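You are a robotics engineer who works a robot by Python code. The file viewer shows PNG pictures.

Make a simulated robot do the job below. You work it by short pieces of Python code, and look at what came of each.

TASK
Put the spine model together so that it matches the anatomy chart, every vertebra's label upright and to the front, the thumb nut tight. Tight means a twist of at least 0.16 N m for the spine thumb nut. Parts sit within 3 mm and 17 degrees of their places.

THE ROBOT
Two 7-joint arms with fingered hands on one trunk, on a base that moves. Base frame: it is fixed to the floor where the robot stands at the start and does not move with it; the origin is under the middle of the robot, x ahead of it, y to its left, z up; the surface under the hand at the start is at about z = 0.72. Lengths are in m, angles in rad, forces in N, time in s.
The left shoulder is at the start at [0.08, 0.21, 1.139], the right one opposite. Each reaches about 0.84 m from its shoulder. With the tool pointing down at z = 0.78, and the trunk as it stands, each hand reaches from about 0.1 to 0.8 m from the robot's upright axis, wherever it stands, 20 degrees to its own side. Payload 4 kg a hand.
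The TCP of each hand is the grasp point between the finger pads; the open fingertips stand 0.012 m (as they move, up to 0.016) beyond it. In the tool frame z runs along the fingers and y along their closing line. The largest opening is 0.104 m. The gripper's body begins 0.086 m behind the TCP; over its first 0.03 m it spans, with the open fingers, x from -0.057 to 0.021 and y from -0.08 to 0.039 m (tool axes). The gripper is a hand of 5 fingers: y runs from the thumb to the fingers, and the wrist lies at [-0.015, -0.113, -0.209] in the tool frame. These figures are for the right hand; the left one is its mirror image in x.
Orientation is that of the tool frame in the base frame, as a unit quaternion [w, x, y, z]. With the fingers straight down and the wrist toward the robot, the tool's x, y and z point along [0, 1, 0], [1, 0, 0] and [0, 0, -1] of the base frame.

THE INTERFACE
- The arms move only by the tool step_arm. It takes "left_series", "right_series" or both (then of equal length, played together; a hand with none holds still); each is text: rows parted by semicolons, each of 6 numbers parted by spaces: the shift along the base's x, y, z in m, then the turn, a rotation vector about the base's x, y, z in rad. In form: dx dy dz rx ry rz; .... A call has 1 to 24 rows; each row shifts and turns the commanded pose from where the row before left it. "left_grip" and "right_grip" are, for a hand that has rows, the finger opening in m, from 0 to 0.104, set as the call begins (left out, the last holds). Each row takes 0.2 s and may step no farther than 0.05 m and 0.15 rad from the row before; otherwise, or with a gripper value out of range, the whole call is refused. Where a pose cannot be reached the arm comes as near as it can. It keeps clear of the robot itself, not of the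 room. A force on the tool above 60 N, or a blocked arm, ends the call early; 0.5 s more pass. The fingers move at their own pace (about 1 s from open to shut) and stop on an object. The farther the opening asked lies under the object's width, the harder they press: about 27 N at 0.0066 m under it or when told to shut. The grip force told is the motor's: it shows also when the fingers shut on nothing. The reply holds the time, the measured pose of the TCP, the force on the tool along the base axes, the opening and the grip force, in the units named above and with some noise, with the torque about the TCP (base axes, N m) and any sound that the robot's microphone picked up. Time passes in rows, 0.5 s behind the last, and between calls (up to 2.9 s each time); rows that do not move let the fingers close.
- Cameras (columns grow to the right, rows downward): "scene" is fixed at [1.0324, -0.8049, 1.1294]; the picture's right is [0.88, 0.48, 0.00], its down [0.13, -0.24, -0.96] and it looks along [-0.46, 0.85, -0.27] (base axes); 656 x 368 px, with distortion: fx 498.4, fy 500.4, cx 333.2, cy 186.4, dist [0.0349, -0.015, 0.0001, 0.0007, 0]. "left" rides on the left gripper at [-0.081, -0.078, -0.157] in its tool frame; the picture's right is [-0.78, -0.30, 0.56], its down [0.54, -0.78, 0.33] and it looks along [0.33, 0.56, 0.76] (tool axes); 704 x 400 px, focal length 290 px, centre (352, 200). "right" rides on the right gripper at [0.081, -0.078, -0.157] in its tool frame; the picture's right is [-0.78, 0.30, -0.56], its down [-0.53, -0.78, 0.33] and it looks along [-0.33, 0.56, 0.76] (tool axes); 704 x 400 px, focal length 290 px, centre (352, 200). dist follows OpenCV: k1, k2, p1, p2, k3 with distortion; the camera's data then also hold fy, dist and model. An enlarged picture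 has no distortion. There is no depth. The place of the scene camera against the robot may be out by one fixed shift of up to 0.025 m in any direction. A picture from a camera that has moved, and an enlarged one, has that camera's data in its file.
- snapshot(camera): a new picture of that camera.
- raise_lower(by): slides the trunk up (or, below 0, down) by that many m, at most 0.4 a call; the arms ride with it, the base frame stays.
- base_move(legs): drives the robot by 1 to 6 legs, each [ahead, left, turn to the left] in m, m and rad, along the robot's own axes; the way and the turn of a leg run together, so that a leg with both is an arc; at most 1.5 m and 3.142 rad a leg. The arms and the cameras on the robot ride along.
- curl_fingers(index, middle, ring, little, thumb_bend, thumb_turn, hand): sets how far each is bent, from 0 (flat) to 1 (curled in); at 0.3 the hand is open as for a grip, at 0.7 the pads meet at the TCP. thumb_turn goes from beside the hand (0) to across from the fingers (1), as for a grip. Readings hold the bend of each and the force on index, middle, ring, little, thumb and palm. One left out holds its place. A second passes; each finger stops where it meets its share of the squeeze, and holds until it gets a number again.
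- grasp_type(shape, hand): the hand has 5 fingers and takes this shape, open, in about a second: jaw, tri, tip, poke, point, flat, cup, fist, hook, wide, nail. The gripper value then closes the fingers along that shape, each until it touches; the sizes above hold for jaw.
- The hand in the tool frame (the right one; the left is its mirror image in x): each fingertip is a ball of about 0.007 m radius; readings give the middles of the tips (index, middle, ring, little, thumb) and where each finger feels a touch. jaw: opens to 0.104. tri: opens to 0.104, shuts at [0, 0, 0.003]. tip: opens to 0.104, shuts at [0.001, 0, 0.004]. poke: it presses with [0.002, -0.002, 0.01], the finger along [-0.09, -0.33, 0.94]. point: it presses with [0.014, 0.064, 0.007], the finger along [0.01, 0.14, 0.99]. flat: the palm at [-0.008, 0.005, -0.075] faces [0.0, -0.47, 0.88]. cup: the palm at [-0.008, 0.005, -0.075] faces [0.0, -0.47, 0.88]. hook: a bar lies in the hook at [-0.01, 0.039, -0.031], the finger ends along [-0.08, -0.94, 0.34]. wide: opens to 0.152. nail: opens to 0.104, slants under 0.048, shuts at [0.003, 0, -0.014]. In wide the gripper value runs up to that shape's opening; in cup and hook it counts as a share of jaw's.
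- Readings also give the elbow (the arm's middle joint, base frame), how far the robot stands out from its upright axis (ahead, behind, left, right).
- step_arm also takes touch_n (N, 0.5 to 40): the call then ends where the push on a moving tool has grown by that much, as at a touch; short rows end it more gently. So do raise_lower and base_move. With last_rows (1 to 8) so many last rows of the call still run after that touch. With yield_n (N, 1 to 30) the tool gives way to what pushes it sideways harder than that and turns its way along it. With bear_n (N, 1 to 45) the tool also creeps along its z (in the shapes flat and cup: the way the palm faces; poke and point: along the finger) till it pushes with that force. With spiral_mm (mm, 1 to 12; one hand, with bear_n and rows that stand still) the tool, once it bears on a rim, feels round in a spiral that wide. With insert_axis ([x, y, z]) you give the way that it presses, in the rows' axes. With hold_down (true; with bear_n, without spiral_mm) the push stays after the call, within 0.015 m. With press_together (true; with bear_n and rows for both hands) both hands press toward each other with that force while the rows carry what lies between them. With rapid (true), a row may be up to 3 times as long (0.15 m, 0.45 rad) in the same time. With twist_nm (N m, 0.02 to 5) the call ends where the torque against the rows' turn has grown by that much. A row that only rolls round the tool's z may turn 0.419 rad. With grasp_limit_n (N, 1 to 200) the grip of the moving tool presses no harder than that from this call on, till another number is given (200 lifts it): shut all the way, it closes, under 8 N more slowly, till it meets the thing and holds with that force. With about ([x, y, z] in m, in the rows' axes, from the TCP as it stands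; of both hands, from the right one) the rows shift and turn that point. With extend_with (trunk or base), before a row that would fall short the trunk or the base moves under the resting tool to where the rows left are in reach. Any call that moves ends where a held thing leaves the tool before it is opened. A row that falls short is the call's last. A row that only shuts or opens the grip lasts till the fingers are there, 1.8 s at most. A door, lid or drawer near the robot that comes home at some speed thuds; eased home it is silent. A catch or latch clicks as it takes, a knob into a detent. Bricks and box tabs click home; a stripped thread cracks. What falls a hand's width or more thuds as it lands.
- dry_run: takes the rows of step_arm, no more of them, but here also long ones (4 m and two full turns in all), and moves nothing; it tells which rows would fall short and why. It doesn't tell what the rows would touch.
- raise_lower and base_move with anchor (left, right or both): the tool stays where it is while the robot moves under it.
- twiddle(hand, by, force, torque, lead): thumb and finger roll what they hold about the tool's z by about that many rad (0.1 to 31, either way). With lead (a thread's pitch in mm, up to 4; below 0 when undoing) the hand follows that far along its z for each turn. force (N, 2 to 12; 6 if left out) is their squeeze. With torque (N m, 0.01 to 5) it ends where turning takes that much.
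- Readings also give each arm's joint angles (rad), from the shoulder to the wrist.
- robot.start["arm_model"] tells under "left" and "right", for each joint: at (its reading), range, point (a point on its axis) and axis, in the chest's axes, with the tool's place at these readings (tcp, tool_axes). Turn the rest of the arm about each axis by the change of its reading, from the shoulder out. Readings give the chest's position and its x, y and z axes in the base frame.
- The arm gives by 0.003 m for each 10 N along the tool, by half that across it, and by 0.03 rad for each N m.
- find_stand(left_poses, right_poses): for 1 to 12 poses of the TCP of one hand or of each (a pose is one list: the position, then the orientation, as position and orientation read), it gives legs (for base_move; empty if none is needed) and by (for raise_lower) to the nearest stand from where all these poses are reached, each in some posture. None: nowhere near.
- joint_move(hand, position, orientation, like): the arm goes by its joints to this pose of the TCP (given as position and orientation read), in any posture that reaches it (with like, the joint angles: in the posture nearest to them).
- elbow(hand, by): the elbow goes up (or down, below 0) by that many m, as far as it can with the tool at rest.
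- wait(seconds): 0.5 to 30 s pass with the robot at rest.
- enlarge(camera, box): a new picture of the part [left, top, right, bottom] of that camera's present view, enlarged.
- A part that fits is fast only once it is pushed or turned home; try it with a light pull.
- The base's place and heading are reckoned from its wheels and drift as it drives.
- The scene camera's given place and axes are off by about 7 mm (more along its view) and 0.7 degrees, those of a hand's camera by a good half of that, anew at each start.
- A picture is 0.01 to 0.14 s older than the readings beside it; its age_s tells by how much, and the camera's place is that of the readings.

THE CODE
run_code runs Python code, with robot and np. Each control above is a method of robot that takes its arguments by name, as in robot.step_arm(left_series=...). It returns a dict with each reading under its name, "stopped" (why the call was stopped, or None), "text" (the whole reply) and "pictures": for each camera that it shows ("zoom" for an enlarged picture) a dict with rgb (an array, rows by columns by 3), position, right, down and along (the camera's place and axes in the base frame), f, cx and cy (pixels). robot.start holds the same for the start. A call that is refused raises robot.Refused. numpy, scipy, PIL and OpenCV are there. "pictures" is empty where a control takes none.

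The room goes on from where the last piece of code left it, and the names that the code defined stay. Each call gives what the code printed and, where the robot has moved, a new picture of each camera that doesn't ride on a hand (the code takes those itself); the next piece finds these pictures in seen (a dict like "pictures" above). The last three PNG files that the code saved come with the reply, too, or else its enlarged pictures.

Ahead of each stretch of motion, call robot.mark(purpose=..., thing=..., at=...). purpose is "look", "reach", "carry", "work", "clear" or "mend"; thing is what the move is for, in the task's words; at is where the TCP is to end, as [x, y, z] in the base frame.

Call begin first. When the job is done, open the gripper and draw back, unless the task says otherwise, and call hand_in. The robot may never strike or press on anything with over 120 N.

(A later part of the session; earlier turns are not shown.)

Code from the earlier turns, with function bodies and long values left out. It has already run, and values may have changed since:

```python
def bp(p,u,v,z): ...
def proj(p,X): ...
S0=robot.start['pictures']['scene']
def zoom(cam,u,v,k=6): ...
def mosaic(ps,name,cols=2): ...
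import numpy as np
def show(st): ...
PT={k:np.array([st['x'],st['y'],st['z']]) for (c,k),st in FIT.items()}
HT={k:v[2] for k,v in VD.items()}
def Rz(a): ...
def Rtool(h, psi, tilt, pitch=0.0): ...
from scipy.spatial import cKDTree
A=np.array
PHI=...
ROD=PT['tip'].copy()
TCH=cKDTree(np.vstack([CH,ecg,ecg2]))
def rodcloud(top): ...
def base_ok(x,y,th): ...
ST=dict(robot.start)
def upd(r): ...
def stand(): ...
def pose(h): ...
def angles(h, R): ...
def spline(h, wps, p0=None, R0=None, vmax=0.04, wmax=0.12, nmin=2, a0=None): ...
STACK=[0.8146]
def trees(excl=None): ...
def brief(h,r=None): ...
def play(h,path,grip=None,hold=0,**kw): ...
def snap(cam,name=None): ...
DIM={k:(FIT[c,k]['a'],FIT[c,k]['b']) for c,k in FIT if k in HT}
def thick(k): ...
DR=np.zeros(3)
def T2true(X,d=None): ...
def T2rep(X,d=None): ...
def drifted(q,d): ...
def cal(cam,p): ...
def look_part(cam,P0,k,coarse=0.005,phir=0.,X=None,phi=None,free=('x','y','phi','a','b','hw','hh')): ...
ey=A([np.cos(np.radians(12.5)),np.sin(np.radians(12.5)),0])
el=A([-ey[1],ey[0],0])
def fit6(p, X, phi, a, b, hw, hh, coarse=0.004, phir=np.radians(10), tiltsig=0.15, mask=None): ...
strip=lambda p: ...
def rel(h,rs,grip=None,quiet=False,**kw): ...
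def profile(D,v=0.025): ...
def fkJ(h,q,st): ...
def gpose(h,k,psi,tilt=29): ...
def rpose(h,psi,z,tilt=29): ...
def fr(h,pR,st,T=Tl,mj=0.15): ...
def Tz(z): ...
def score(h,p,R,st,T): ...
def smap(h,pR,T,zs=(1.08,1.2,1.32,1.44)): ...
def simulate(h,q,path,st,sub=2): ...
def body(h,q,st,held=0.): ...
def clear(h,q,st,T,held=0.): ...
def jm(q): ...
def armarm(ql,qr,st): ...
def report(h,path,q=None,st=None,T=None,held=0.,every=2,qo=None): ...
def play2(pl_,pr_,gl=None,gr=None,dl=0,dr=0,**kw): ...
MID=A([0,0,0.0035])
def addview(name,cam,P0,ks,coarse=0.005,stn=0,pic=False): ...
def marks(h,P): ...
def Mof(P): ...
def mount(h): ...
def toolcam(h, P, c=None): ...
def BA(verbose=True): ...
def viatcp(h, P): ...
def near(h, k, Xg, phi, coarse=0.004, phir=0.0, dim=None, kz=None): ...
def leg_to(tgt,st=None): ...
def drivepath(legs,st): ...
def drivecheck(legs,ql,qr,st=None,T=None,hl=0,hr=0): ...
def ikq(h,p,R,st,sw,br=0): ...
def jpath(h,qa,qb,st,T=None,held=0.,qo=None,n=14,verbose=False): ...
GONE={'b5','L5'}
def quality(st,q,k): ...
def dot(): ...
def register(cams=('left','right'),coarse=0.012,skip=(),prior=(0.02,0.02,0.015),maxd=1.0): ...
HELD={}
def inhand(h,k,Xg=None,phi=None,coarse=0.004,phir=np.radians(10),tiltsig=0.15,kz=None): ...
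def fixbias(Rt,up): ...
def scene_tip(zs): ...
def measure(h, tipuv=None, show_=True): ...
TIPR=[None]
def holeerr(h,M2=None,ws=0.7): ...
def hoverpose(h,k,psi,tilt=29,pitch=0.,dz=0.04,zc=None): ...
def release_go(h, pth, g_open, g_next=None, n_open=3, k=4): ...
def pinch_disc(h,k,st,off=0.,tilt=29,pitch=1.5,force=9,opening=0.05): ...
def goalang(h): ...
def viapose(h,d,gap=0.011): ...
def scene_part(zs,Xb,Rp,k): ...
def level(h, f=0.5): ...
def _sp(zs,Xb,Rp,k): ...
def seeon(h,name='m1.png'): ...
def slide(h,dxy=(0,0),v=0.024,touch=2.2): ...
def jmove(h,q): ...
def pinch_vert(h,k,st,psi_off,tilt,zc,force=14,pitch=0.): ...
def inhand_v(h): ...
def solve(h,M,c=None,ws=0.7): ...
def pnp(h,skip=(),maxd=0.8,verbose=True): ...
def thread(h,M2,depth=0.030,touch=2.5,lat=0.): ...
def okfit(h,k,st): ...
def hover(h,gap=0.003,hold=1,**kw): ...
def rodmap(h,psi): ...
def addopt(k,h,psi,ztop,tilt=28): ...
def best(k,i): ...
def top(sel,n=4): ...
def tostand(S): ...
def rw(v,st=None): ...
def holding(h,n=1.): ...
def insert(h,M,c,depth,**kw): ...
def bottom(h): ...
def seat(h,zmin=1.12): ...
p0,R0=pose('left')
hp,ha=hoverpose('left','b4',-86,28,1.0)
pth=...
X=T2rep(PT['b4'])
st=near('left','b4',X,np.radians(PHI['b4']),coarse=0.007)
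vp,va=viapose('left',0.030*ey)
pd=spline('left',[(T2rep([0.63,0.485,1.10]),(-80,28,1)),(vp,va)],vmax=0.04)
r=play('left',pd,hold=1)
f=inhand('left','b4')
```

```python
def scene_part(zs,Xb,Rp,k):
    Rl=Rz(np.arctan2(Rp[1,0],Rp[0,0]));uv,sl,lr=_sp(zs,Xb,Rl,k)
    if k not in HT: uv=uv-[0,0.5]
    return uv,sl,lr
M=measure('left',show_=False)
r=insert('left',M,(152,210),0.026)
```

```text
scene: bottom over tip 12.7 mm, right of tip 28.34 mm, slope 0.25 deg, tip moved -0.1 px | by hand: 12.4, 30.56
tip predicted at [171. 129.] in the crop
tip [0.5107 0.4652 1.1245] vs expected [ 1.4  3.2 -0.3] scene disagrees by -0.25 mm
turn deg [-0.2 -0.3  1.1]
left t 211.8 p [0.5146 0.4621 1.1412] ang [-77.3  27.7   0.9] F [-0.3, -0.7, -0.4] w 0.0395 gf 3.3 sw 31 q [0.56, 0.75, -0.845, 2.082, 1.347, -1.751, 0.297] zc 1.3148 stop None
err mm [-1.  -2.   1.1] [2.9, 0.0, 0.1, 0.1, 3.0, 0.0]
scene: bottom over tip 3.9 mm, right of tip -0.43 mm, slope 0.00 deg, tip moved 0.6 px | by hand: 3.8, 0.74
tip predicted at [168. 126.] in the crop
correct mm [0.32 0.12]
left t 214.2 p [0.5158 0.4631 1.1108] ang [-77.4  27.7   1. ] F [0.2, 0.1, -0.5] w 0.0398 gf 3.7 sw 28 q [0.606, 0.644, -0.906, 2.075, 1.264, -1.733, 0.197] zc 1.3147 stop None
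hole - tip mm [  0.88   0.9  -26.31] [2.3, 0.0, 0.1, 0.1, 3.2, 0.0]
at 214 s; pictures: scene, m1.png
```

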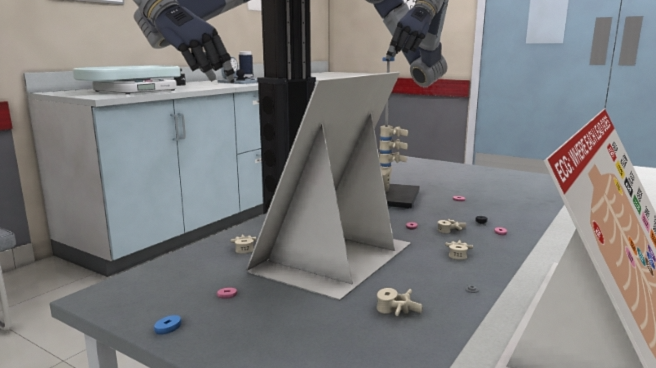

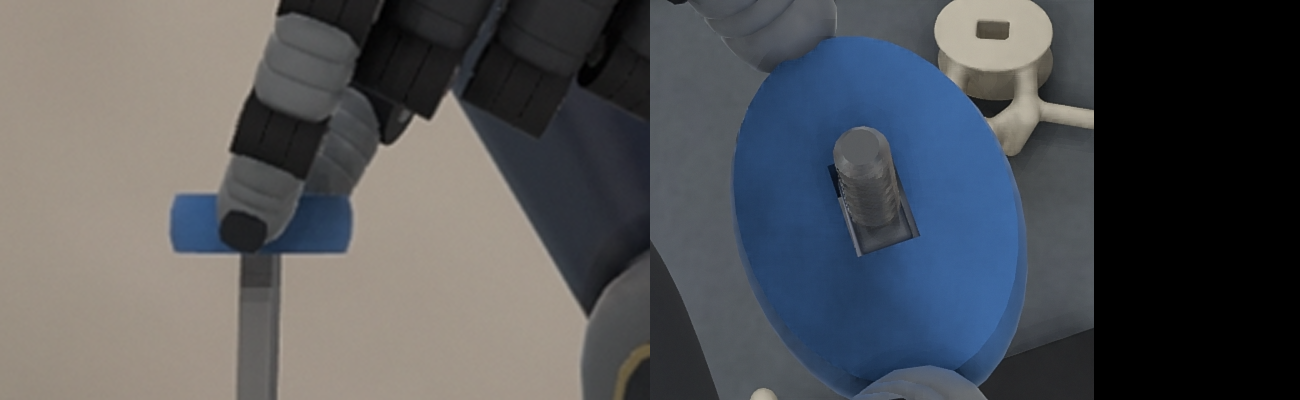

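```python
r=seat('left')
STACK[0]=0.9326
p0,R0=pose('left');th=np.degrees(stand()[2])
pa=spline('left',[(p0+[0,0,0.02]+0.012*ey,angles('left',R0)),(p0+[0,0,0.03]+0.07*ey+0.03*el,(-70,27,0)),((0.64,0.70,0.97),(-40,22,-5)),(rw((0.36,0.50,-0.16)),(th+12,15,-10))],vmax=0.045);Qa=report('left',pa,every=4,T=[TCH,cKDTree(rodcloud(0.915))])
MS=(0.215,0.03,np.radians(19),stand()[3]);print(base_ok(*MS[:3]));legs=tostand(MS);drivecheck(legs,Qa[-1],ST['right_joint angles'])
pr_,Rr_=fkJ('right',ST['right_joint angles'],MS)[:2];print(pr_,angles('right',Rr_))
hp=A([*PT['L2'][:2],0.7196+0.0165+0.036]);ha=(90,27,0);hp=hp-Rtool('right',*ha)@MID
pb=spline('right',[((0.745,-0.24,0.85),(58,27,0)),(hp,ha),(hp-[0,0,0.036],ha)],pr_,Rr_);Qb=report('right',pb,ST['right_joint angles'],MS,every=3,qo=Qa[-1])
```

```text
trunk None [0.0, 0.3, -1.0] [2.6, 0.0, 0.0, 0.0, 3.0, 0.0]
F [0.0, 0.3, -1.0] gap 0.008753620429813314
left t 218.1 p [0.5149 0.4622 0.9379] ang [-77.4  27.7   0.9] F [1.0, 0.6, -1.4] w 0.0374 gf 5.1 sw 28 q [0.627, 0.625, -0.934, 2.072, 1.246, -1.719, 0.176] zc 1.1492 stop stopped in row 4 (left hand): the force on the tool changed by as much as was asked; the commanded pose now lies on the row's line, as far along as the tool got
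bottom 0.9255, stack 0.9226 [3.4, 0.0, 0.0, 0.0, 4.5, 0.0]
 0 [0.523 0.464 0.954] [-77.  28.   1.] sw   32 clr [0.1   0.024 0.238 0.008] jm 0.31 (6) err 0.000 aa 0.26
 4 [0.608 0.585 0.969] [-58.  25.  -2.] sw   31 clr [0.102 0.143 0.364 0.102] jm 0.25 (6) err 0.000 aa 0.27
 8 [0.656 0.742 0.972] [-34.  21.  -6.] sw   31 clr [0.104 0.279 0.536 0.255] jm 0.22 (1) err 0.000 aa 0.27
12 [0.718 0.885 0.987] [-11.  16. -10.] sw   25 clr [0.114 0.379 0.697 0.398] jm 0.20 (1) err 0.000 aa 0.27
13 [0.726 0.901 0.989] [ -9.  15. -10.] sw   23 clr [0.115 0.39  0.716 0.416] jm 0.22 (1) err 0.000 aa 0.27
rows 14 min clr arm,hand,fing-chart,fing-rod [0.1   0.024 0.238 0.008] jm 0.17 aa 0.26 end sw 23 [ 1.65  0.82 -0.57  1.78  1.21 -1.7  -0.16]
True
end [0.207 0.023 0.313 1.149] base ok True left [0.115 0.164 0.45  0.146] right [0.206 0.099 0.077 0.532]
[ 0.7356 -0.3399  0.9175] [19.0716 26.198  -0.0216]
 0 [ 0.736 -0.335  0.913] [22. 26. -0.] sw   57 clr [0.202 0.197 0.207 0.78 ] jm 0.14 (1) err 0.000 aa 0.27
 3 [ 0.74  -0.295  0.885] [40. 27. -0.] sw   55 clr [0.19  0.179 0.196 0.734] jm 0.31 (1) err 0.000 aa 0.27
 6 [ 0.745 -0.238  0.849] [59. 27. -0.] sw   58 clr [0.183 0.167 0.181 0.673] jm 0.33 (6) err 0.000 aa 0.27
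 9 [ 0.753 -0.162  0.82 ] [78. 27. -0.] sw   64 clr [0.146 0.113 0.119 0.596] jm 0.32 (6) err 0.000 aa 0.27
12 [ 0.758 -0.105  0.756] [90. 27. -0.] sw   69 clr [0.094 0.088 0.082 0.541] jm 0.37 (6) err 0.000 aa 0.27
13 [ 0.758 -0.105  0.739] [90. 27. -0.] sw   70 clr [0.088 0.088 0.078 0.543] jm 0.38 (6) err 0.000 aa 0.27
rows 14 min clr arm,hand,fing-chart,fing-rod [0.088 0.088 0.078 0.541] jm 0.14 aa 0.27 end sw 70 [ 0.8   1.07 -1.36  0.58  1.82 -1.62 -1.38]
at 218 s; pictures: scene, m1.png
```

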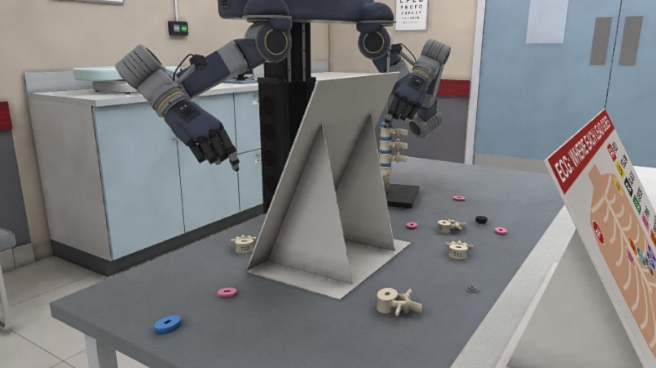

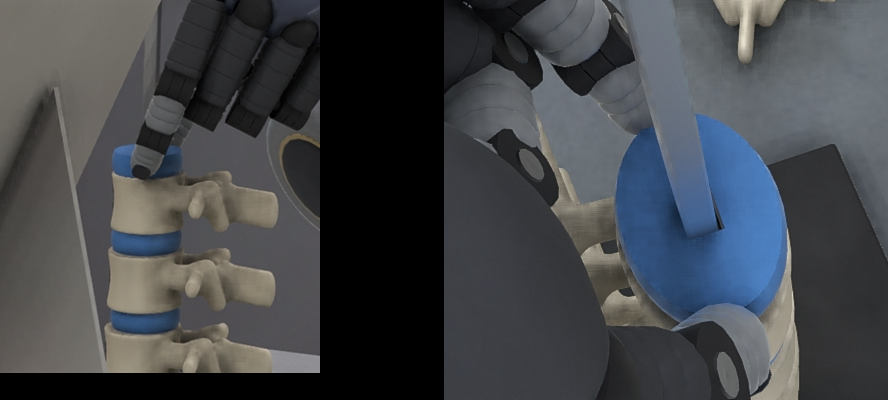

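```python
robot.mark(purpose='clear',thing='thick (blue) disc, fourth',at=[float(x) for x in pa[-1][0]])
r=release_go('left',pa,0.062)
robot.mark(purpose='reach',thing='vertebra L2, behind the chart',at=[0.758,-0.105,0.739])
drivecheck(legs,ST['left_joint angles'],ST['right_joint angles'])
r=upd(robot.base_move(legs=legs));brief('right');print(stand(),r['stopped'])
register(coarse=0.016)
hp,ha=hoverpose('right','L2',90,27,0,dz=0.036,zc=0.0165)
pb=spline('right',[(T2rep([0.745,-0.24,0.85]),(58,27,0)),(hp,ha)]);Qb=report('right',pb,every=0)
mosaic([snap('right'),zoom('scene',388,138,6)],'m1.png')
```

```text
left t 223.4 p [0.7252 0.9017 0.9874] ang [ -8.7  14.9 -10.1] F [0.0, -0.2, -0.2] w 0.0625 gf 0.2 sw 23 q [1.646, 0.813, -0.564, 1.77, 1.206, -1.705, -0.183] zc 1.1487 stop None
end [0.207 0.023 0.313 1.149] base ok True left [0.114 0.169 0.454 0.15 ] right [0.206 0.098 0.076 0.532]
right t 226.7 p [ 0.7169 -0.3618  0.9164] ang [17.4 26.1  0.1] F [0.0, 0.6, 0.8] w 0.0518 gf 0.0 sw 58 q [1.756, 1.159, -1.176, 1.276, 1.745, -1.454, -0.428] zc 1.1491 stop None
(0.2059, 0.0257, 0.302, 1.1491) None
left p4 d [1.4 1.6] dphi 0.0; right L2 d [-0.4  1.4] dphi -0.7; right T11 d [-0.1  1.2] dphi 0.5; right T10 d [0.6 1.5] dphi -1.0; right p3 d [0.5 1.1] dphi 0.1; 
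drift [-0.0019  0.0103  0.0217] res mm [ 0.2  0.   0.2  0.1 -0.2 -0.1  0.   0.  -0.2 -0. ]
rows 12 min clr arm,hand,fing-chart,fing-rod [0.116 0.099 0.081 0.55 ] jm 0.15 aa 0.27 end sw 68 [ 0.83  1.11 -1.34  0.68  1.82 -1.66 -1.29]
at 227 s; pictures: scene, dot.png, m1.png
```

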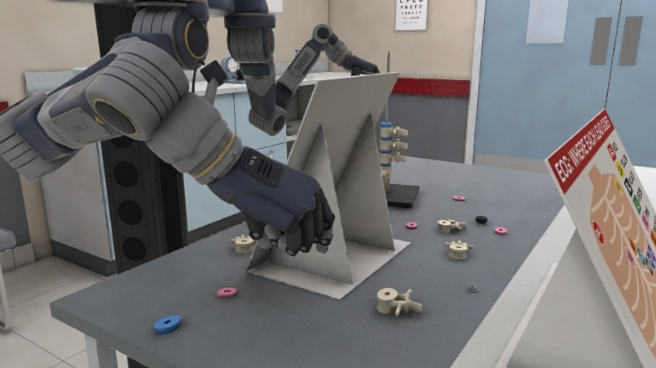

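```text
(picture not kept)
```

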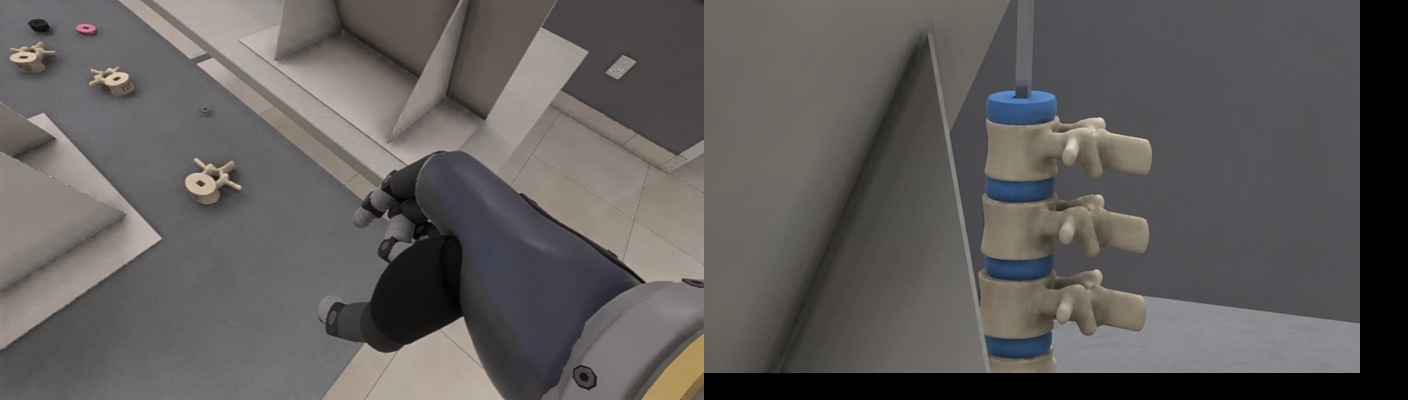

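```python
q=cal('right',snap('right'));ft=[bp(q,u,v,0.74) for u,v in ((240,40),(275,60),(390,140))];print(ft)
assert min(f_[0] for f_ in ft)>0.94
r=play('right',pb,grip=0.066,hold=1)
X=T2rep(PT['L2']);st=near('right','L2',X,np.radians(PHI['L2'])-DR[2],coarse=0.006);print(show(st),(A([st['x'],st['y']])-X[:2])*1e3)
assert okfit('right','L2',st)
s2=pinch_vert('right','L2',st,-5,27,0.0165)
mosaic([s2['im'],zoom('scene',400,285,4)],'m1.png')
```

```text
[array([1.0355, 0.1241, 0.74  ]), array([1.0402, 0.0327, 0.74  ]), array([ 1.0235, -0.2531,  0.74  ])]
right t 229.7 p [ 0.7472 -0.1222  0.774 ] ang [88.7 27.3  0.1] F [-1.1, 0.1, -0.1] w 0.0631 gf 0.1 sw 66 q [0.838, 1.093, -1.306, 0.705, 1.787, -1.676, -1.267] zc 1.149 stop None
x 0.7476 y -0.1228 z 0.7442 phi 4.2 2a 43.3 2b 32.3 hole 11.0 x 7.1 med 0.12 [ 1.8496 -1.6756]
err [-0.9757 -0.7813 -1.9815] F [-0.4, -0.1, -1.3] [0.1, 0.0, 0.0, 0.0, 0.0, 0.0]
right t 232.5 p [ 0.7489 -0.1214  0.7381] ang [89.3 26.8 -0.2] F [0.4, 0.0, 1.1] w 0.0384 gf 14.2 sw 66 q [0.773, 1.054, -1.295, 0.565, 1.763, -1.641, -1.382] zc 1.149 stop None
[11.2, 0.0, 0.0, 0.0, 11.3, 0.1] [[0.0004, 0.0217, 0.0046], None, None, None, [0.0002, -0.0225, 0.0032]]
x 0.7479 y -0.1224 z 0.7441 phi 5.7 2a 44.0 2b 32.7 hole 11.1 x 7.2 med 0.12
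in tool [ 0.0036 -0.001  -0.0049]
at 232 s; pictures: scene, m1.png
```

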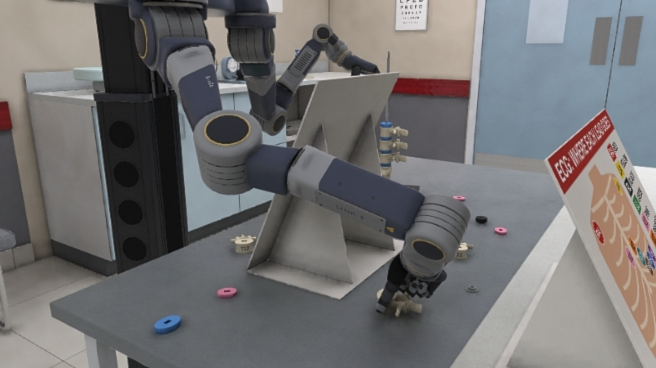

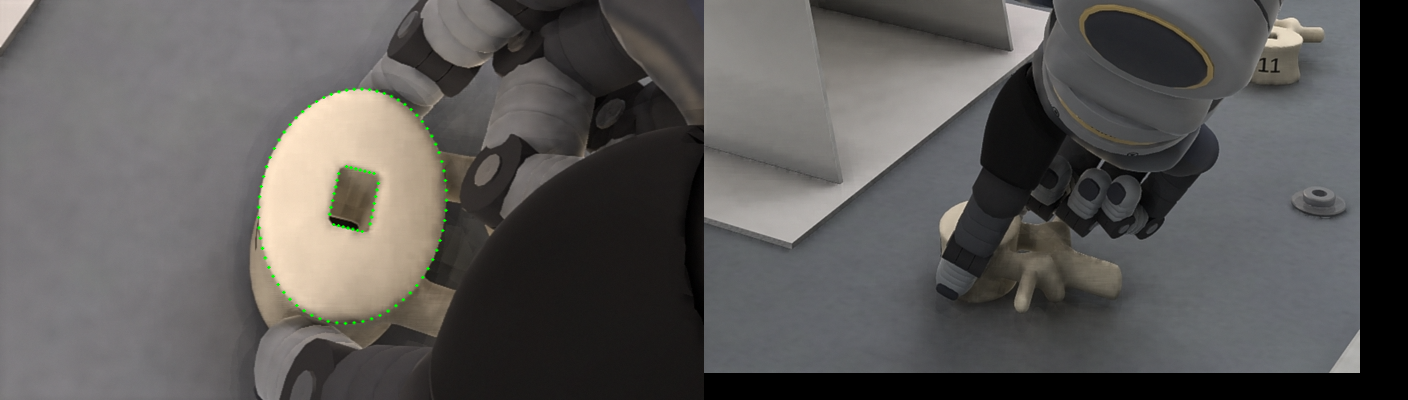

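```python
PS=(0.12,0.26,0.0,1.33)
S1=(*stand()[:3],1.33);p0,R0=pose('right');p0=p0+[0,0,1.33-stand()[3]]
pb=spline('right',[(p0+[-.005,0,0.12],(88,27,0)),(p0+[-.02,0.02,0.255],(85,27,0))],p0,R0,vmax=0.045);Qb=report('right',pb,None,S1,held=0.03,every=2)
legs=tostand(PS);drivecheck(legs,ST['left_joint angles'],Qb[-1],st=S1,hr=0.03)
pr_,Rr_=fkJ('right',Qb[-1],PS)[:2];print(pr_,angles('right',Rr_));vp,va=viapose('right',0.032*ey);vp=T2true(vp)
pc=spline('right',[((0.565,0.25,1.168),(85,27,0)),(vp,va),(A([ROD[0],ROD[1],1.11]),va)],pr_,Rr_,vmax=0.045);Qc=report('right',pc,Qb[-1],PS,held=0.02,every=3)
S2=(*PS[:3],1.33-0.152);print('low',clear('right',Qc[-1],S2,[TCH,cKDTree(rodcloud(0.90))]),clear('left',ST['left_joint angles'],S2,trees()))
```

```text
0 [ 0.749 -0.121  0.937] [89. 27. -0.] sw   66 clr [0.122 0.114 0.113 0.551] jm 0.34 (6) err 0.000 aa 0.27
 2 [ 0.746 -0.121  1.008] [88. 27. -0.] sw   66 clr [0.155 0.114 0.103 0.559] jm 0.28 (6) err 0.000 aa 0.27
 4 [ 0.74  -0.118  1.087] [87. 27. -0.] sw   68 clr [0.196 0.116 0.075 0.572] jm 0.24 (6) err 0.000 aa 0.27
 6 [ 0.731 -0.105  1.157] [85. 27. -0.] sw   71 clr [0.235 0.15  0.088 0.581] jm 0.24 (6) err 0.000 aa 0.27
 7 [ 0.729 -0.101  1.174] [85. 27. -0.] sw   73 clr [0.247 0.161 0.097 0.58 ] jm 0.25 (6) err 0.000 aa 0.27
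rows 8 min clr arm,hand,fing-chart,fing-rod [0.122 0.11  0.075 0.551] jm 0.23 aa 0.27 end sw 73 [ 0.99  1.46 -1.3   1.11  2.14 -1.76 -0.78]
end [ 0.117  0.258 -0.022  1.33 ] base ok True left [0.287 0.201 0.503 0.18 ] right [0.222 0.105 0.057 0.473]
[ 0.5815 -0.0168  1.1741] [67.6967 27.      0.    ]
 0 [0.581 0.002 1.174] [69. 27.  0.] sw   75 clr [0.216 0.105 0.086 0.444] jm 0.28 (6) err 0.000 aa 0.27
 3 [0.574 0.118 1.172] [77. 27.  0.] sw   78 clr [0.21  0.103 0.092 0.328] jm 0.43 (6) err 0.000 aa 0.27
 6 [0.566 0.242 1.168] [85. 27.  0.] sw   79 clr [0.206 0.118 0.113 0.205] jm 0.55 (6) err 0.000 aa 0.27
 9 [0.558 0.366 1.165] [90. 27. -0.] sw   80 clr [0.201 0.122 0.182 0.091] jm 0.61 (6) err 0.000 aa 0.27
12 [0.538 0.482 1.152] [95. 27. -0.] sw   81 clr [0.209 0.082 0.28  0.021] jm 0.61 (6) err 0.000 aa 0.23
14 [0.509 0.474 1.11 ] [95. 27. -0.] sw   81 clr [ 0.182  0.033  0.274 -0.019] jm 0.73 (2) err 0.000 aa 0.22
rows 15 min clr arm,hand,fing-chart,fing-rod [ 0.182  0.033  0.086 -0.019] jm 0.28 aa 0.22 end sw 81 [-0.22  1.44 -1.46  0.84  2.13 -1.27 -0.56]
low [0.0718 0.0108 0.248  0.0181] [0.1944 0.2444 0.5829 0.2484]
at 232 s; pictures: none, as the robot has not moved
```

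```python
robot.mark(purpose='carry',thing='vertebra L2 onto the rod',at=[0.509,0.474,0.952])
r=upd(robot.raise_lower(by=1.33-stand()[3]));assert holding('right')
r=play('right',pb);assert holding('right') and not r['stopped']
r=upd(robot.base_move(legs=legs));brief('right');print(stand(),r['stopped'])
register(coarse=0.016)
s_=inhand_v('right');vp,va=viapose('right',0.032*ey)
pc=spline('right',[(T2rep([0.565,0.25,1.168]),(85,27,0)),(vp,va)],vmax=0.045);Qc=report('right',pc,held=0.02,every=0)
r=play('right',pc,hold=1)
s_=inhand_v('right');M=measure('right')
```

```text
right t 237.4 p [ 0.7272 -0.1     1.1751] ang [85.  27.  -0.1] F [-0.3, 0.0, -0.3] w 0.0371 gf 13.8 sw 63 q [0.97, 1.367, -1.145, 1.14, 2.005, -1.827, -0.723] zc 1.3314 stop None
right t 239.7 p [ 0.5708 -0.0285  1.1757] ang [66.4 26.9 -0. ] F [0.6, -0.2, 0.4] w 0.037 gf 13.9 sw 63 q [0.967, 1.368, -1.145, 1.138, 2.005, -1.829, -0.721] zc 1.3323 stop None
(0.1186, 0.2573, -0.02, 1.3323) None
left T10 d [-0.6 -0.4] dphi -0.1; left p3 d [-0.9 -0.4] dphi 0.5; left p4 d [-0.6 -0.9] dphi 1.0; right L1 d [1.4 2.1] dphi -0.5; right T12 d [2.  2.1] dphi 0.9; right T9 d [1.6 2.2] dphi 0.2; right p4 d [1.2 1.3] dphi 0.2; 
drift [-0.0028  0.0091  0.024 ] res mm [-1.1 -1.1 -1.5 -0.7 -1.7 -1.7  1.   0.8  2.3  0.6  1.3  0.8  0.1  0.6]
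moved in hand: 0.20 0.82 mm, 1.1 deg; size 1.001 0.992
rows 13 min clr arm,hand,fing-chart,fing-rod [0.193 0.082 0.093 0.026] jm 0.22 aa 0.23 end sw 76 [-0.32  1.5  -1.34  0.61  2.09 -1.42 -0.61]
right t 243.7 p [0.5426 0.4707 1.1551] ang [93.5 26.6 -0.1] F [0.6, 0.1, -0.5] w 0.037 gf 14.0 sw 69 q [-0.33, 1.466, -1.223, 0.627, 1.965, -1.447, -0.585] zc 1.3338 stop None
moved in hand: 0.42 0.02 mm, 0.4 deg; size 0.998 0.993
scene: bottom over tip 13.1 mm, right of tip 29.49 mm, slope 1.50 deg, tip moved 0.4 px | by hand: 11.8, 30.91
tip predicted at [168. 126.] in the crop
at 244 s; pictures: scene, dot.png, m1.png
```

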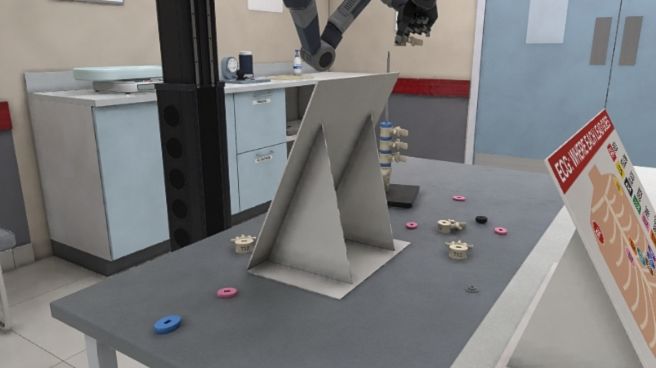

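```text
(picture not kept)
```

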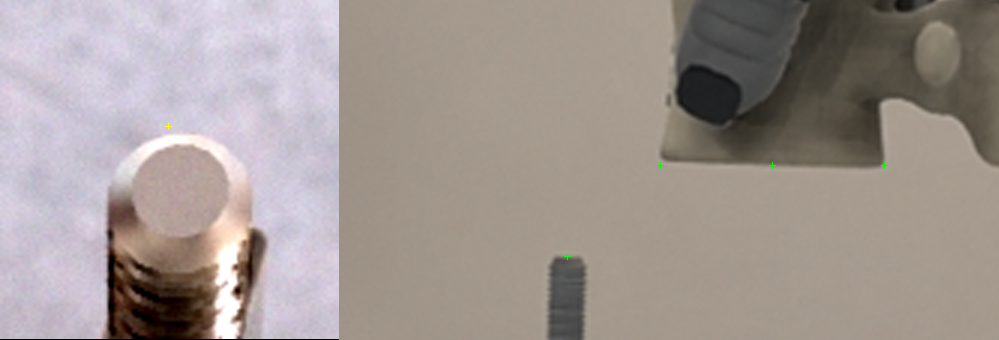

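```python
r=insert('right',M,(181,190),0.032)
print(r if not isinstance(r,dict) else {k:r[k] for k in r if k not in('pictures','text')})
```

```text
tip [0.5127 0.4633 1.1235] vs expected [ 1.5 -1.8 -1.3] scene disagrees by -0.04 mm
turn deg [ 0.6 -1.4 -0.3]
right t 244.8 p [0.5143 0.4628 1.1435] ang [93.5 25.6 -0.7] F [0.2, -0.7, -0.9] w 0.037 gf 14.1 sw 69 q [-0.234, 1.403, -1.234, 0.873, 1.92, -1.365, -0.476] zc 1.3338 stop None
err mm [ 1.  -0.7 -1.6] [13.5, 0.0, 0.1, 0.0, 13.4, 0.1]
scene: bottom over tip 3.0 mm, right of tip 0.30 mm, slope 0.00 deg, tip moved 0.2 px | by hand: 0.2, 1.28
tip predicted at [171. 126.] in the crop
correct mm [-0.22 -0.08]
right t 247.5 p [0.5135 0.4629 1.1102] ang [93.5 25.6 -0.7] F [0.7, -0.6, -0.8] w 0.037 gf 13.9 sw 69 q [-0.23, 1.356, -1.272, 0.866, 1.92, -1.319, -0.52] zc 1.3306 stop None
hole - tip mm [ -0.58   0.18 -31.85] [13.4, 0.0, 0.0, 0.1, 13.4, 0.1]
{'stopped': None, 'time_s': 247.5, 'left_position': [0.4875, 0.753, 1.1686], 'left_orientation': [0.155, 0.639, 0.754, -0.015], 'left_ft_force': [0.0, 0.0, 0.1], 'left_wrist_torque': [0.02, 0.0, -0.01], 'left_width': 0.0625, 'left_grip_force': 0.1, 'left_shape': 'tip', 'left_bend': [0.46, 0.93, 0.95, 0.96, 0.46, 1.0], 'left_finger forces': [0.1, 0.0, 0.0, 0.0, 0.0, 0.1], 'left_fingertips': [[-0.0001, 0.038, 0.004], [0.0081, -0.0048, -0.0471], [0.0246, -0.007, -0.0549], [0.037, -0.0075, -0.062], [-0.0002, -0.0389, 0.0035]], 'left_joint angles': [1.649, 0.81, -0.562, 1.775, 1.208, -1.709, -0.183], 'left_elbow': [0.1794, 0.6711, 1.1099], 'right_position': [0.5135, 0.4629, 1.1102], 'right_orientation': [-0.222, -0.031, 0.975, -0.001], 'right_ft_force': [0.7, -0.6, -0.8], 'right_wrist_torque': [0.0, -0.04, -0.02], 'right_width': 0.037, 'right_grip_force': 13.9, 'right_shape': 'tip',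 'right_bend': [0.56, 1.0, 1.0, 1.0, 0.55, 1.0], 'right_finger forces': [13.4, 0.0, 0.0, 0.1, 13.4, 0.1], 'right_fingertips': [[0.0004, 0.0252, 0.0036], [-0.009, -0.0024, -0.0588], [-0.0255, -0.0036, -0.0666], [-0.0371, -0.0049, -0.0704], [-0.0009, -0.0271, 0.0034]], 'right_touch': [[0.0002, 0.0214, 0.0043], None, None, None, [-0.0011, -0.0212, 0.0032]], 'right_joint angles': [-0.23, 1.356, -1.272, 0.866, 1.92, -1.319, -0.52], 'right_elbow': [0.4833, 0.0894, 1.2607], "right joints allow a turn about the tool's z of": [2.443, -0.524], 'trunk travel left (down, up)': [-0.707, 0.133], 'robot x, y, heading': [0.1187, 0.2573, -0.02], 'stands out': [0.563, 0.27, 0.588, 0.285], 'chest position': [0.1205, 0.2597, 1.3306], 'chest axes': [[0.9998, -0.0222, -0.0022], [0.0222, 0.9998, -0.0019], [0.0023, 0.0018, 1.0]]}
at 248 s; pictures: scene, m1.png
```

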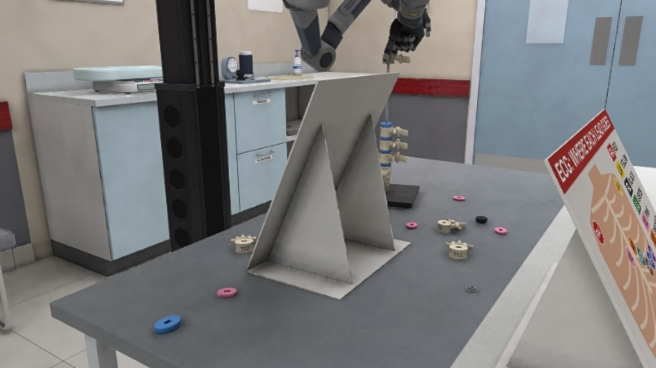

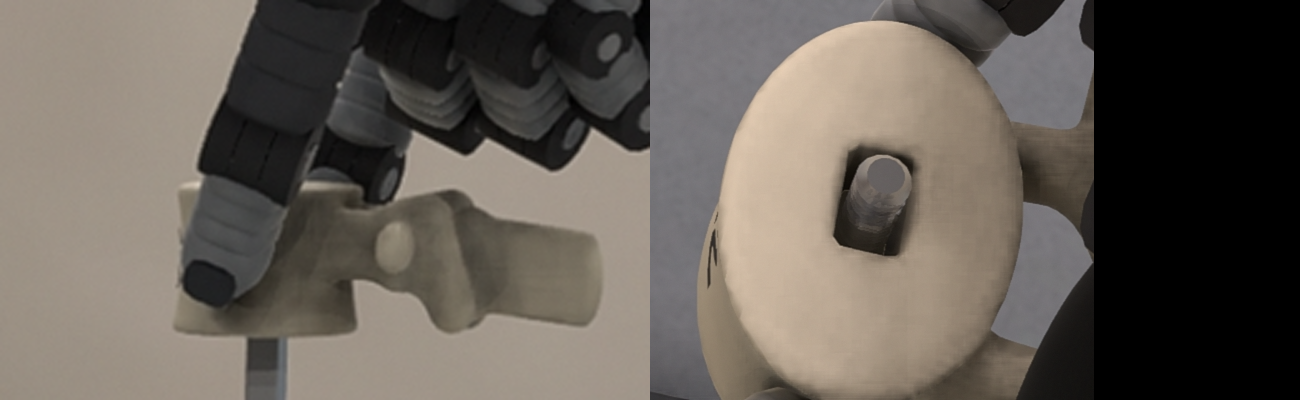

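```python
r=seat('right')
import inspect
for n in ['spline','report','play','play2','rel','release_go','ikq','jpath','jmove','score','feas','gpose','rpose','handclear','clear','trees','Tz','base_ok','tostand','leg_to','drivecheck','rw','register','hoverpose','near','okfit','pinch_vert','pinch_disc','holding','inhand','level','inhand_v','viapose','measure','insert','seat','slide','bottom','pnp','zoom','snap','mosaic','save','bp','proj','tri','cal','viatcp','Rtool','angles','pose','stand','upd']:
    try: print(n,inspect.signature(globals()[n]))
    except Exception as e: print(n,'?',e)
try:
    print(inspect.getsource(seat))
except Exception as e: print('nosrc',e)
```

```text
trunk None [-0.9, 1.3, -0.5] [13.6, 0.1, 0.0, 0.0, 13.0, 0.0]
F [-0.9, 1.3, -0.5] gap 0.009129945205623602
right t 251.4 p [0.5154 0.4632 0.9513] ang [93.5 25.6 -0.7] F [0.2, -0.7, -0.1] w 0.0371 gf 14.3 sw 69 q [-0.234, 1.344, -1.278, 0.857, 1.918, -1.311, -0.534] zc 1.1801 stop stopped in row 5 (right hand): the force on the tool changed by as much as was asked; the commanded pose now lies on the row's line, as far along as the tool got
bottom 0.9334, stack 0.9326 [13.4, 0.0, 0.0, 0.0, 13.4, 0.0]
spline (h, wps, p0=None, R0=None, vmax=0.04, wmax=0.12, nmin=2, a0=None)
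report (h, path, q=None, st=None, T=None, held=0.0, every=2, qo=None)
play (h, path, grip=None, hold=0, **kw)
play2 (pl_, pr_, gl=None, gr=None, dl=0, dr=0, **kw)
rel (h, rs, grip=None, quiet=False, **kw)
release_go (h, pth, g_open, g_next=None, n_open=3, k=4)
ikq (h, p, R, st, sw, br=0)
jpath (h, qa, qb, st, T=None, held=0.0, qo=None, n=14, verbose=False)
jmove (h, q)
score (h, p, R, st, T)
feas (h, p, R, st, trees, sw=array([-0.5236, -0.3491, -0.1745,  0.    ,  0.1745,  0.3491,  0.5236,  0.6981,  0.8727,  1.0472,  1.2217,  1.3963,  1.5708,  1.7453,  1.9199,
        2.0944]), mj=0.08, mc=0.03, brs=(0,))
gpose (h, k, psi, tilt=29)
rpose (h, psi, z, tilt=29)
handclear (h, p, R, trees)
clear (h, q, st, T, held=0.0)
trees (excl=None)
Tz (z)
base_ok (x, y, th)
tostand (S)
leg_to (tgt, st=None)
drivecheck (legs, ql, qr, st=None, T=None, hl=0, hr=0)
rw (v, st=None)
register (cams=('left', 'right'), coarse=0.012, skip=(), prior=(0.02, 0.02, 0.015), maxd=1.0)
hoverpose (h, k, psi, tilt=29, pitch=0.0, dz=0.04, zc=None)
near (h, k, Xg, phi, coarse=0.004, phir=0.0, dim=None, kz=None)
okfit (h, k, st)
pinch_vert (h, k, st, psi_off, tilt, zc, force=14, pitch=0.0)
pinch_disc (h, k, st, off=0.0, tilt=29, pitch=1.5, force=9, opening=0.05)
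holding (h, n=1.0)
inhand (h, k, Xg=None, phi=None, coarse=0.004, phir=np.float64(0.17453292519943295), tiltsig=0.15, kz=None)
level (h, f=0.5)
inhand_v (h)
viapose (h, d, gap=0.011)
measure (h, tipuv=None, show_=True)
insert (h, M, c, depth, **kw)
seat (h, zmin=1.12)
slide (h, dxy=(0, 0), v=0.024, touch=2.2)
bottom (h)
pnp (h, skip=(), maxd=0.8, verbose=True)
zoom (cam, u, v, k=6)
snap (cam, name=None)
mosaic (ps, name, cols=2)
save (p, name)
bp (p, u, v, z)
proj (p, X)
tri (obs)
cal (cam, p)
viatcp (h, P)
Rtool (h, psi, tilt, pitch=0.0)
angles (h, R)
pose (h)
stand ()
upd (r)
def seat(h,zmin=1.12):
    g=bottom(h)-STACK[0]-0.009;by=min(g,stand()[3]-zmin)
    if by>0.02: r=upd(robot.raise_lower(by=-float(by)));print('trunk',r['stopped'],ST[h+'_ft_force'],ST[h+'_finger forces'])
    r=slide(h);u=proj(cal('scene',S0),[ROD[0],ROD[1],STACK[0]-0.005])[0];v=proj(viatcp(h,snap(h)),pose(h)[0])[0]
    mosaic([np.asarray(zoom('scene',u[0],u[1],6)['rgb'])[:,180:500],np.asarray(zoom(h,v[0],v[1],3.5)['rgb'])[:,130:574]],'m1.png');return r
at 251 s; pictures: scene, m1.png
```

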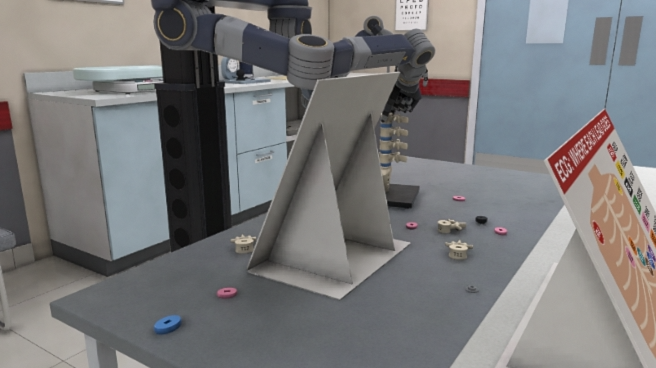

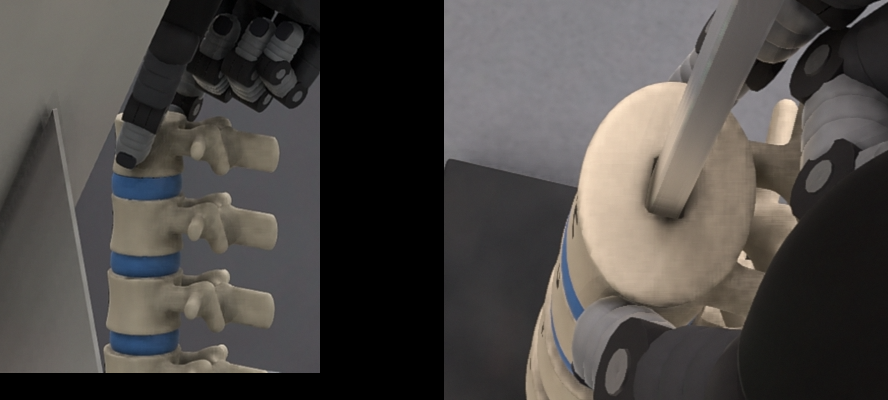

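```python
STACK[0]+=HT['L2'];print(STACK,GONE,HT,DIM)
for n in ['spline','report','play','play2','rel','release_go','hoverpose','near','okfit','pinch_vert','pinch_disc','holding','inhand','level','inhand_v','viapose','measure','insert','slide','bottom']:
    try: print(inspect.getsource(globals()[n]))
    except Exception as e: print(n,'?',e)
```

```text
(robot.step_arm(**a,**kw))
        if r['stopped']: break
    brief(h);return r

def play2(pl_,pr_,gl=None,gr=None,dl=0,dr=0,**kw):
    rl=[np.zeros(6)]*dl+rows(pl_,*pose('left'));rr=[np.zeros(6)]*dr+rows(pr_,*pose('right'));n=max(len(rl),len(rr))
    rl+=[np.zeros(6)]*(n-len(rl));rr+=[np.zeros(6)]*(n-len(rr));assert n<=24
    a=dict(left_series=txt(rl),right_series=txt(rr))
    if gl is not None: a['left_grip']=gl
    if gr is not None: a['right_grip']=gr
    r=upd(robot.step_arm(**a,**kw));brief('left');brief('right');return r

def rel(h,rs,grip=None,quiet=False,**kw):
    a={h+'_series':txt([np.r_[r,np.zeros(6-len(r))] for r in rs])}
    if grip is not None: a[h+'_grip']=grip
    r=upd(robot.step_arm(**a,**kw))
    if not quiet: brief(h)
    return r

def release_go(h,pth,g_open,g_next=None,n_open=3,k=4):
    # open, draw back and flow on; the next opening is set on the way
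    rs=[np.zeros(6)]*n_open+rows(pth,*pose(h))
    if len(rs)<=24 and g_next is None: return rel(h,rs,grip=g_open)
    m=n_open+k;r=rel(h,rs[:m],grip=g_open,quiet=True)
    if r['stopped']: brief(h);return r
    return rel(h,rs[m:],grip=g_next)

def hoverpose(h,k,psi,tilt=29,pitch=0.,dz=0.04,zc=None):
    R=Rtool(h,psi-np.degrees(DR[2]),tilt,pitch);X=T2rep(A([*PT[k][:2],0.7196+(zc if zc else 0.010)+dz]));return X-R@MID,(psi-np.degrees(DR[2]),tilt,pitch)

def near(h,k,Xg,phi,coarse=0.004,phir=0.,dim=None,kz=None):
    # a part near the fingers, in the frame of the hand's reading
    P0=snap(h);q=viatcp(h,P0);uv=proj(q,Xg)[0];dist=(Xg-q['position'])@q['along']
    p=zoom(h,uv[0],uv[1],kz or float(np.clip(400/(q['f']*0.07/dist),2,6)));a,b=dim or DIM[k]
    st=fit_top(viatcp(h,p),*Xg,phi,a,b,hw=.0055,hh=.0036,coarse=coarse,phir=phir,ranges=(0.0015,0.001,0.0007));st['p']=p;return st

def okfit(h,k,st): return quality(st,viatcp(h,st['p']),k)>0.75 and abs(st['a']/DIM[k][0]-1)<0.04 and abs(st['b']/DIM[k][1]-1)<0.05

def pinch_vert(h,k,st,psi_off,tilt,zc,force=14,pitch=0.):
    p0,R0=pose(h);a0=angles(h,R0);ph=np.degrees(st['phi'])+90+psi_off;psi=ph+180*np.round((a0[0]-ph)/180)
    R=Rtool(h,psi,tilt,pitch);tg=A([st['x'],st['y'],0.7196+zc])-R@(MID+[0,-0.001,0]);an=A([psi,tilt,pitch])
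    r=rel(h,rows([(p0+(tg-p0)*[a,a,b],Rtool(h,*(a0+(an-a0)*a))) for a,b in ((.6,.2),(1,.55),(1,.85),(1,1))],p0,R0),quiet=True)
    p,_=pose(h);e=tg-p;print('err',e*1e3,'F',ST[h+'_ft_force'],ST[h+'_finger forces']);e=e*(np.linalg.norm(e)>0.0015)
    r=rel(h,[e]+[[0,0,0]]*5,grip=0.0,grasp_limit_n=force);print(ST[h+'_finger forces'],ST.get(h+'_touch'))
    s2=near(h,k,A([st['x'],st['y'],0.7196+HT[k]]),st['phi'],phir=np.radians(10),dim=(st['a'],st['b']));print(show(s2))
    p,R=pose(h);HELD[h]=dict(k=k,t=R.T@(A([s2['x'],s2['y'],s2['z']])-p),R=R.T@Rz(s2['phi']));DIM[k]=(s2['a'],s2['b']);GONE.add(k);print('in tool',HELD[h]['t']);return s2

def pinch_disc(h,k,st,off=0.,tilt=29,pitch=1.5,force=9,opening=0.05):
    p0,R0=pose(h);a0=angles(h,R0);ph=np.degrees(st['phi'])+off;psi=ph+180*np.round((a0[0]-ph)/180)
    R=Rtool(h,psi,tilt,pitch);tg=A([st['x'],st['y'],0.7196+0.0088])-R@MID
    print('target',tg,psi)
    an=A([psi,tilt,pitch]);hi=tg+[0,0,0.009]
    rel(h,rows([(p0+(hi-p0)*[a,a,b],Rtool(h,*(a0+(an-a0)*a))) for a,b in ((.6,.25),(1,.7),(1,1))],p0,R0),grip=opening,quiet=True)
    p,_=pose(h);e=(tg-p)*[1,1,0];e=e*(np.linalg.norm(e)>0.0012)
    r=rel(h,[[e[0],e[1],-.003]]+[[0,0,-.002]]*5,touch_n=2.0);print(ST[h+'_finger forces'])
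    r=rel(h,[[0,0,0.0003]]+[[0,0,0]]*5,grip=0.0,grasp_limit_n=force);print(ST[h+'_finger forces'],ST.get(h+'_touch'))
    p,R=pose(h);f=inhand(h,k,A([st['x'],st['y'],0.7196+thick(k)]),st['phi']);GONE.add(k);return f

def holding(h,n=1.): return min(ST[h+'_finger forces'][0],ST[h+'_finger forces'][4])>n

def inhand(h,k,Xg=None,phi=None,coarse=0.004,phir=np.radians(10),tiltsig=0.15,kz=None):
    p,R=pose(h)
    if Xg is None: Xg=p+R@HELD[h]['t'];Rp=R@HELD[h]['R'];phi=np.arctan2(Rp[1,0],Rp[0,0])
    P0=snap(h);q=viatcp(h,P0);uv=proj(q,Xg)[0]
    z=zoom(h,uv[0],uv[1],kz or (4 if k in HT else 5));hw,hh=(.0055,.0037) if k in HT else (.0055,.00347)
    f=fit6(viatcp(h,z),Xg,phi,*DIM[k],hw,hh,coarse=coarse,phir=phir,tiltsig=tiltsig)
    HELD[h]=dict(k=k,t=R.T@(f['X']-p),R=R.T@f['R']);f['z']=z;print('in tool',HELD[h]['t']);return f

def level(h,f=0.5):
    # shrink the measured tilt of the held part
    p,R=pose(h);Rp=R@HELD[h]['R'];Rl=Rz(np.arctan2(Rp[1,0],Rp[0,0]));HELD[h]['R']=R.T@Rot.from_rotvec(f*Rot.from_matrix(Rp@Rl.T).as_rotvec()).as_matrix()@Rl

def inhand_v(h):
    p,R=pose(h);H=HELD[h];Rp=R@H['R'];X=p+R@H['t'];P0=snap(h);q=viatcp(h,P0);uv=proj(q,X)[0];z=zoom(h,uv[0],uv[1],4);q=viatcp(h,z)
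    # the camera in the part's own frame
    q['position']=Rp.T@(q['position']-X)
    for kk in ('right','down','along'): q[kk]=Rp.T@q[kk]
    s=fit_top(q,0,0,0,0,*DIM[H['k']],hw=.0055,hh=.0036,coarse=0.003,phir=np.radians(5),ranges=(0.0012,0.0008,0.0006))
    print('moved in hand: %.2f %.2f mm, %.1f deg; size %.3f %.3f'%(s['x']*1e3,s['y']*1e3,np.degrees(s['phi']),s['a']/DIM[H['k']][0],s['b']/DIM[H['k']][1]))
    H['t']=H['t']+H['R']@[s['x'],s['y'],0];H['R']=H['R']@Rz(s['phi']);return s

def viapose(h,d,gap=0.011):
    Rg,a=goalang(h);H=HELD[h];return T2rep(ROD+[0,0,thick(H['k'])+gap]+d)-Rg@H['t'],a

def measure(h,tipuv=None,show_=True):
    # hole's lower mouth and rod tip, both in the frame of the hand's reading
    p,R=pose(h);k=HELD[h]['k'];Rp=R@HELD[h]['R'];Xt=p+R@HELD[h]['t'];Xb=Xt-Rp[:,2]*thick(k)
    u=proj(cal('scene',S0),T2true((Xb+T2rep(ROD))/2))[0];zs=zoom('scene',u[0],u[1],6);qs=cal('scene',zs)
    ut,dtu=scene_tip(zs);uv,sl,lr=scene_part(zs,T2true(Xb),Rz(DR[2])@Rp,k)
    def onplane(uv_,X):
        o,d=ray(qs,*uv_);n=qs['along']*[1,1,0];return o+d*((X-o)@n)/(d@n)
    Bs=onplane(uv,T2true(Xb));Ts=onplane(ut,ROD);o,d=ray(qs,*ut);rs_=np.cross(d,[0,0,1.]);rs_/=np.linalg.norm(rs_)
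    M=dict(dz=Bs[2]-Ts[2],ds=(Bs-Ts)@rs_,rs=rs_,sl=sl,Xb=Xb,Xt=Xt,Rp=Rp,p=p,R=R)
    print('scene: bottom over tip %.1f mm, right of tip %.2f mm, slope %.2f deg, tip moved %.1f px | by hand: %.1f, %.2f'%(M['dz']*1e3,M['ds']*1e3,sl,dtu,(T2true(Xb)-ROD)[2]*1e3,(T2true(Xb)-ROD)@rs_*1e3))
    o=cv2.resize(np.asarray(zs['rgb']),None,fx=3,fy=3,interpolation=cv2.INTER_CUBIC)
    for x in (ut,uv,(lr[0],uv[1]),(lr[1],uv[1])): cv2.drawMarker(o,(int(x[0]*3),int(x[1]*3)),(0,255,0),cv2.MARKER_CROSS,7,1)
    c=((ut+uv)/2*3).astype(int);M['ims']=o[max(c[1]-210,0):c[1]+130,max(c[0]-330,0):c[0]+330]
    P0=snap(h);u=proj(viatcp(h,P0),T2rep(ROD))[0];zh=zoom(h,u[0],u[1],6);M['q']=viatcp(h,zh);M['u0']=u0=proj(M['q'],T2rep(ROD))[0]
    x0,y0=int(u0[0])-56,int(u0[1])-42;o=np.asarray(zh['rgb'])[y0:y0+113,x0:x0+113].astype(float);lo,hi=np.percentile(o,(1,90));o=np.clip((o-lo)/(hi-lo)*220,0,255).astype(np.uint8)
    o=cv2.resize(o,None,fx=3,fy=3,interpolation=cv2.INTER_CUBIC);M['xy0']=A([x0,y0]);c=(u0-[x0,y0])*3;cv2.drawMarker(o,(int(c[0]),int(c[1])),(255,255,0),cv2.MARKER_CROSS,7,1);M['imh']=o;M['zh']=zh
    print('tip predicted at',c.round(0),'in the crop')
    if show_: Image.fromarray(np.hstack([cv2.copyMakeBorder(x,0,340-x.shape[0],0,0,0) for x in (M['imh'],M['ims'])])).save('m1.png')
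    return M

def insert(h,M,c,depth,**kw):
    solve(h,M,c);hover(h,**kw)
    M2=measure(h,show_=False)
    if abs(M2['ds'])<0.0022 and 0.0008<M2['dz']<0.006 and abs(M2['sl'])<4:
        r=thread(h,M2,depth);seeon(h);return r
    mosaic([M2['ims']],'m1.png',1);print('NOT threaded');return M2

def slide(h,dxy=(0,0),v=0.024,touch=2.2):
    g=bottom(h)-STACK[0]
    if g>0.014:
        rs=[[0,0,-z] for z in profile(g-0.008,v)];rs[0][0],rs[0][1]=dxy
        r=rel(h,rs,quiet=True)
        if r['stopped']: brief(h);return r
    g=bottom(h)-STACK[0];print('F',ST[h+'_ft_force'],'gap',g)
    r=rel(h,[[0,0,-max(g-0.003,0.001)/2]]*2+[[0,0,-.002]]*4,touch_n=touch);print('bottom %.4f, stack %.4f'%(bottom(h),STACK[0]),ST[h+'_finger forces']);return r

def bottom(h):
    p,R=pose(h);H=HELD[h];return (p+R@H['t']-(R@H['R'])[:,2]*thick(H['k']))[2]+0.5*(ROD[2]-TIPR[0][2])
at 251 s; pictures: none, as the robot has not moved
```

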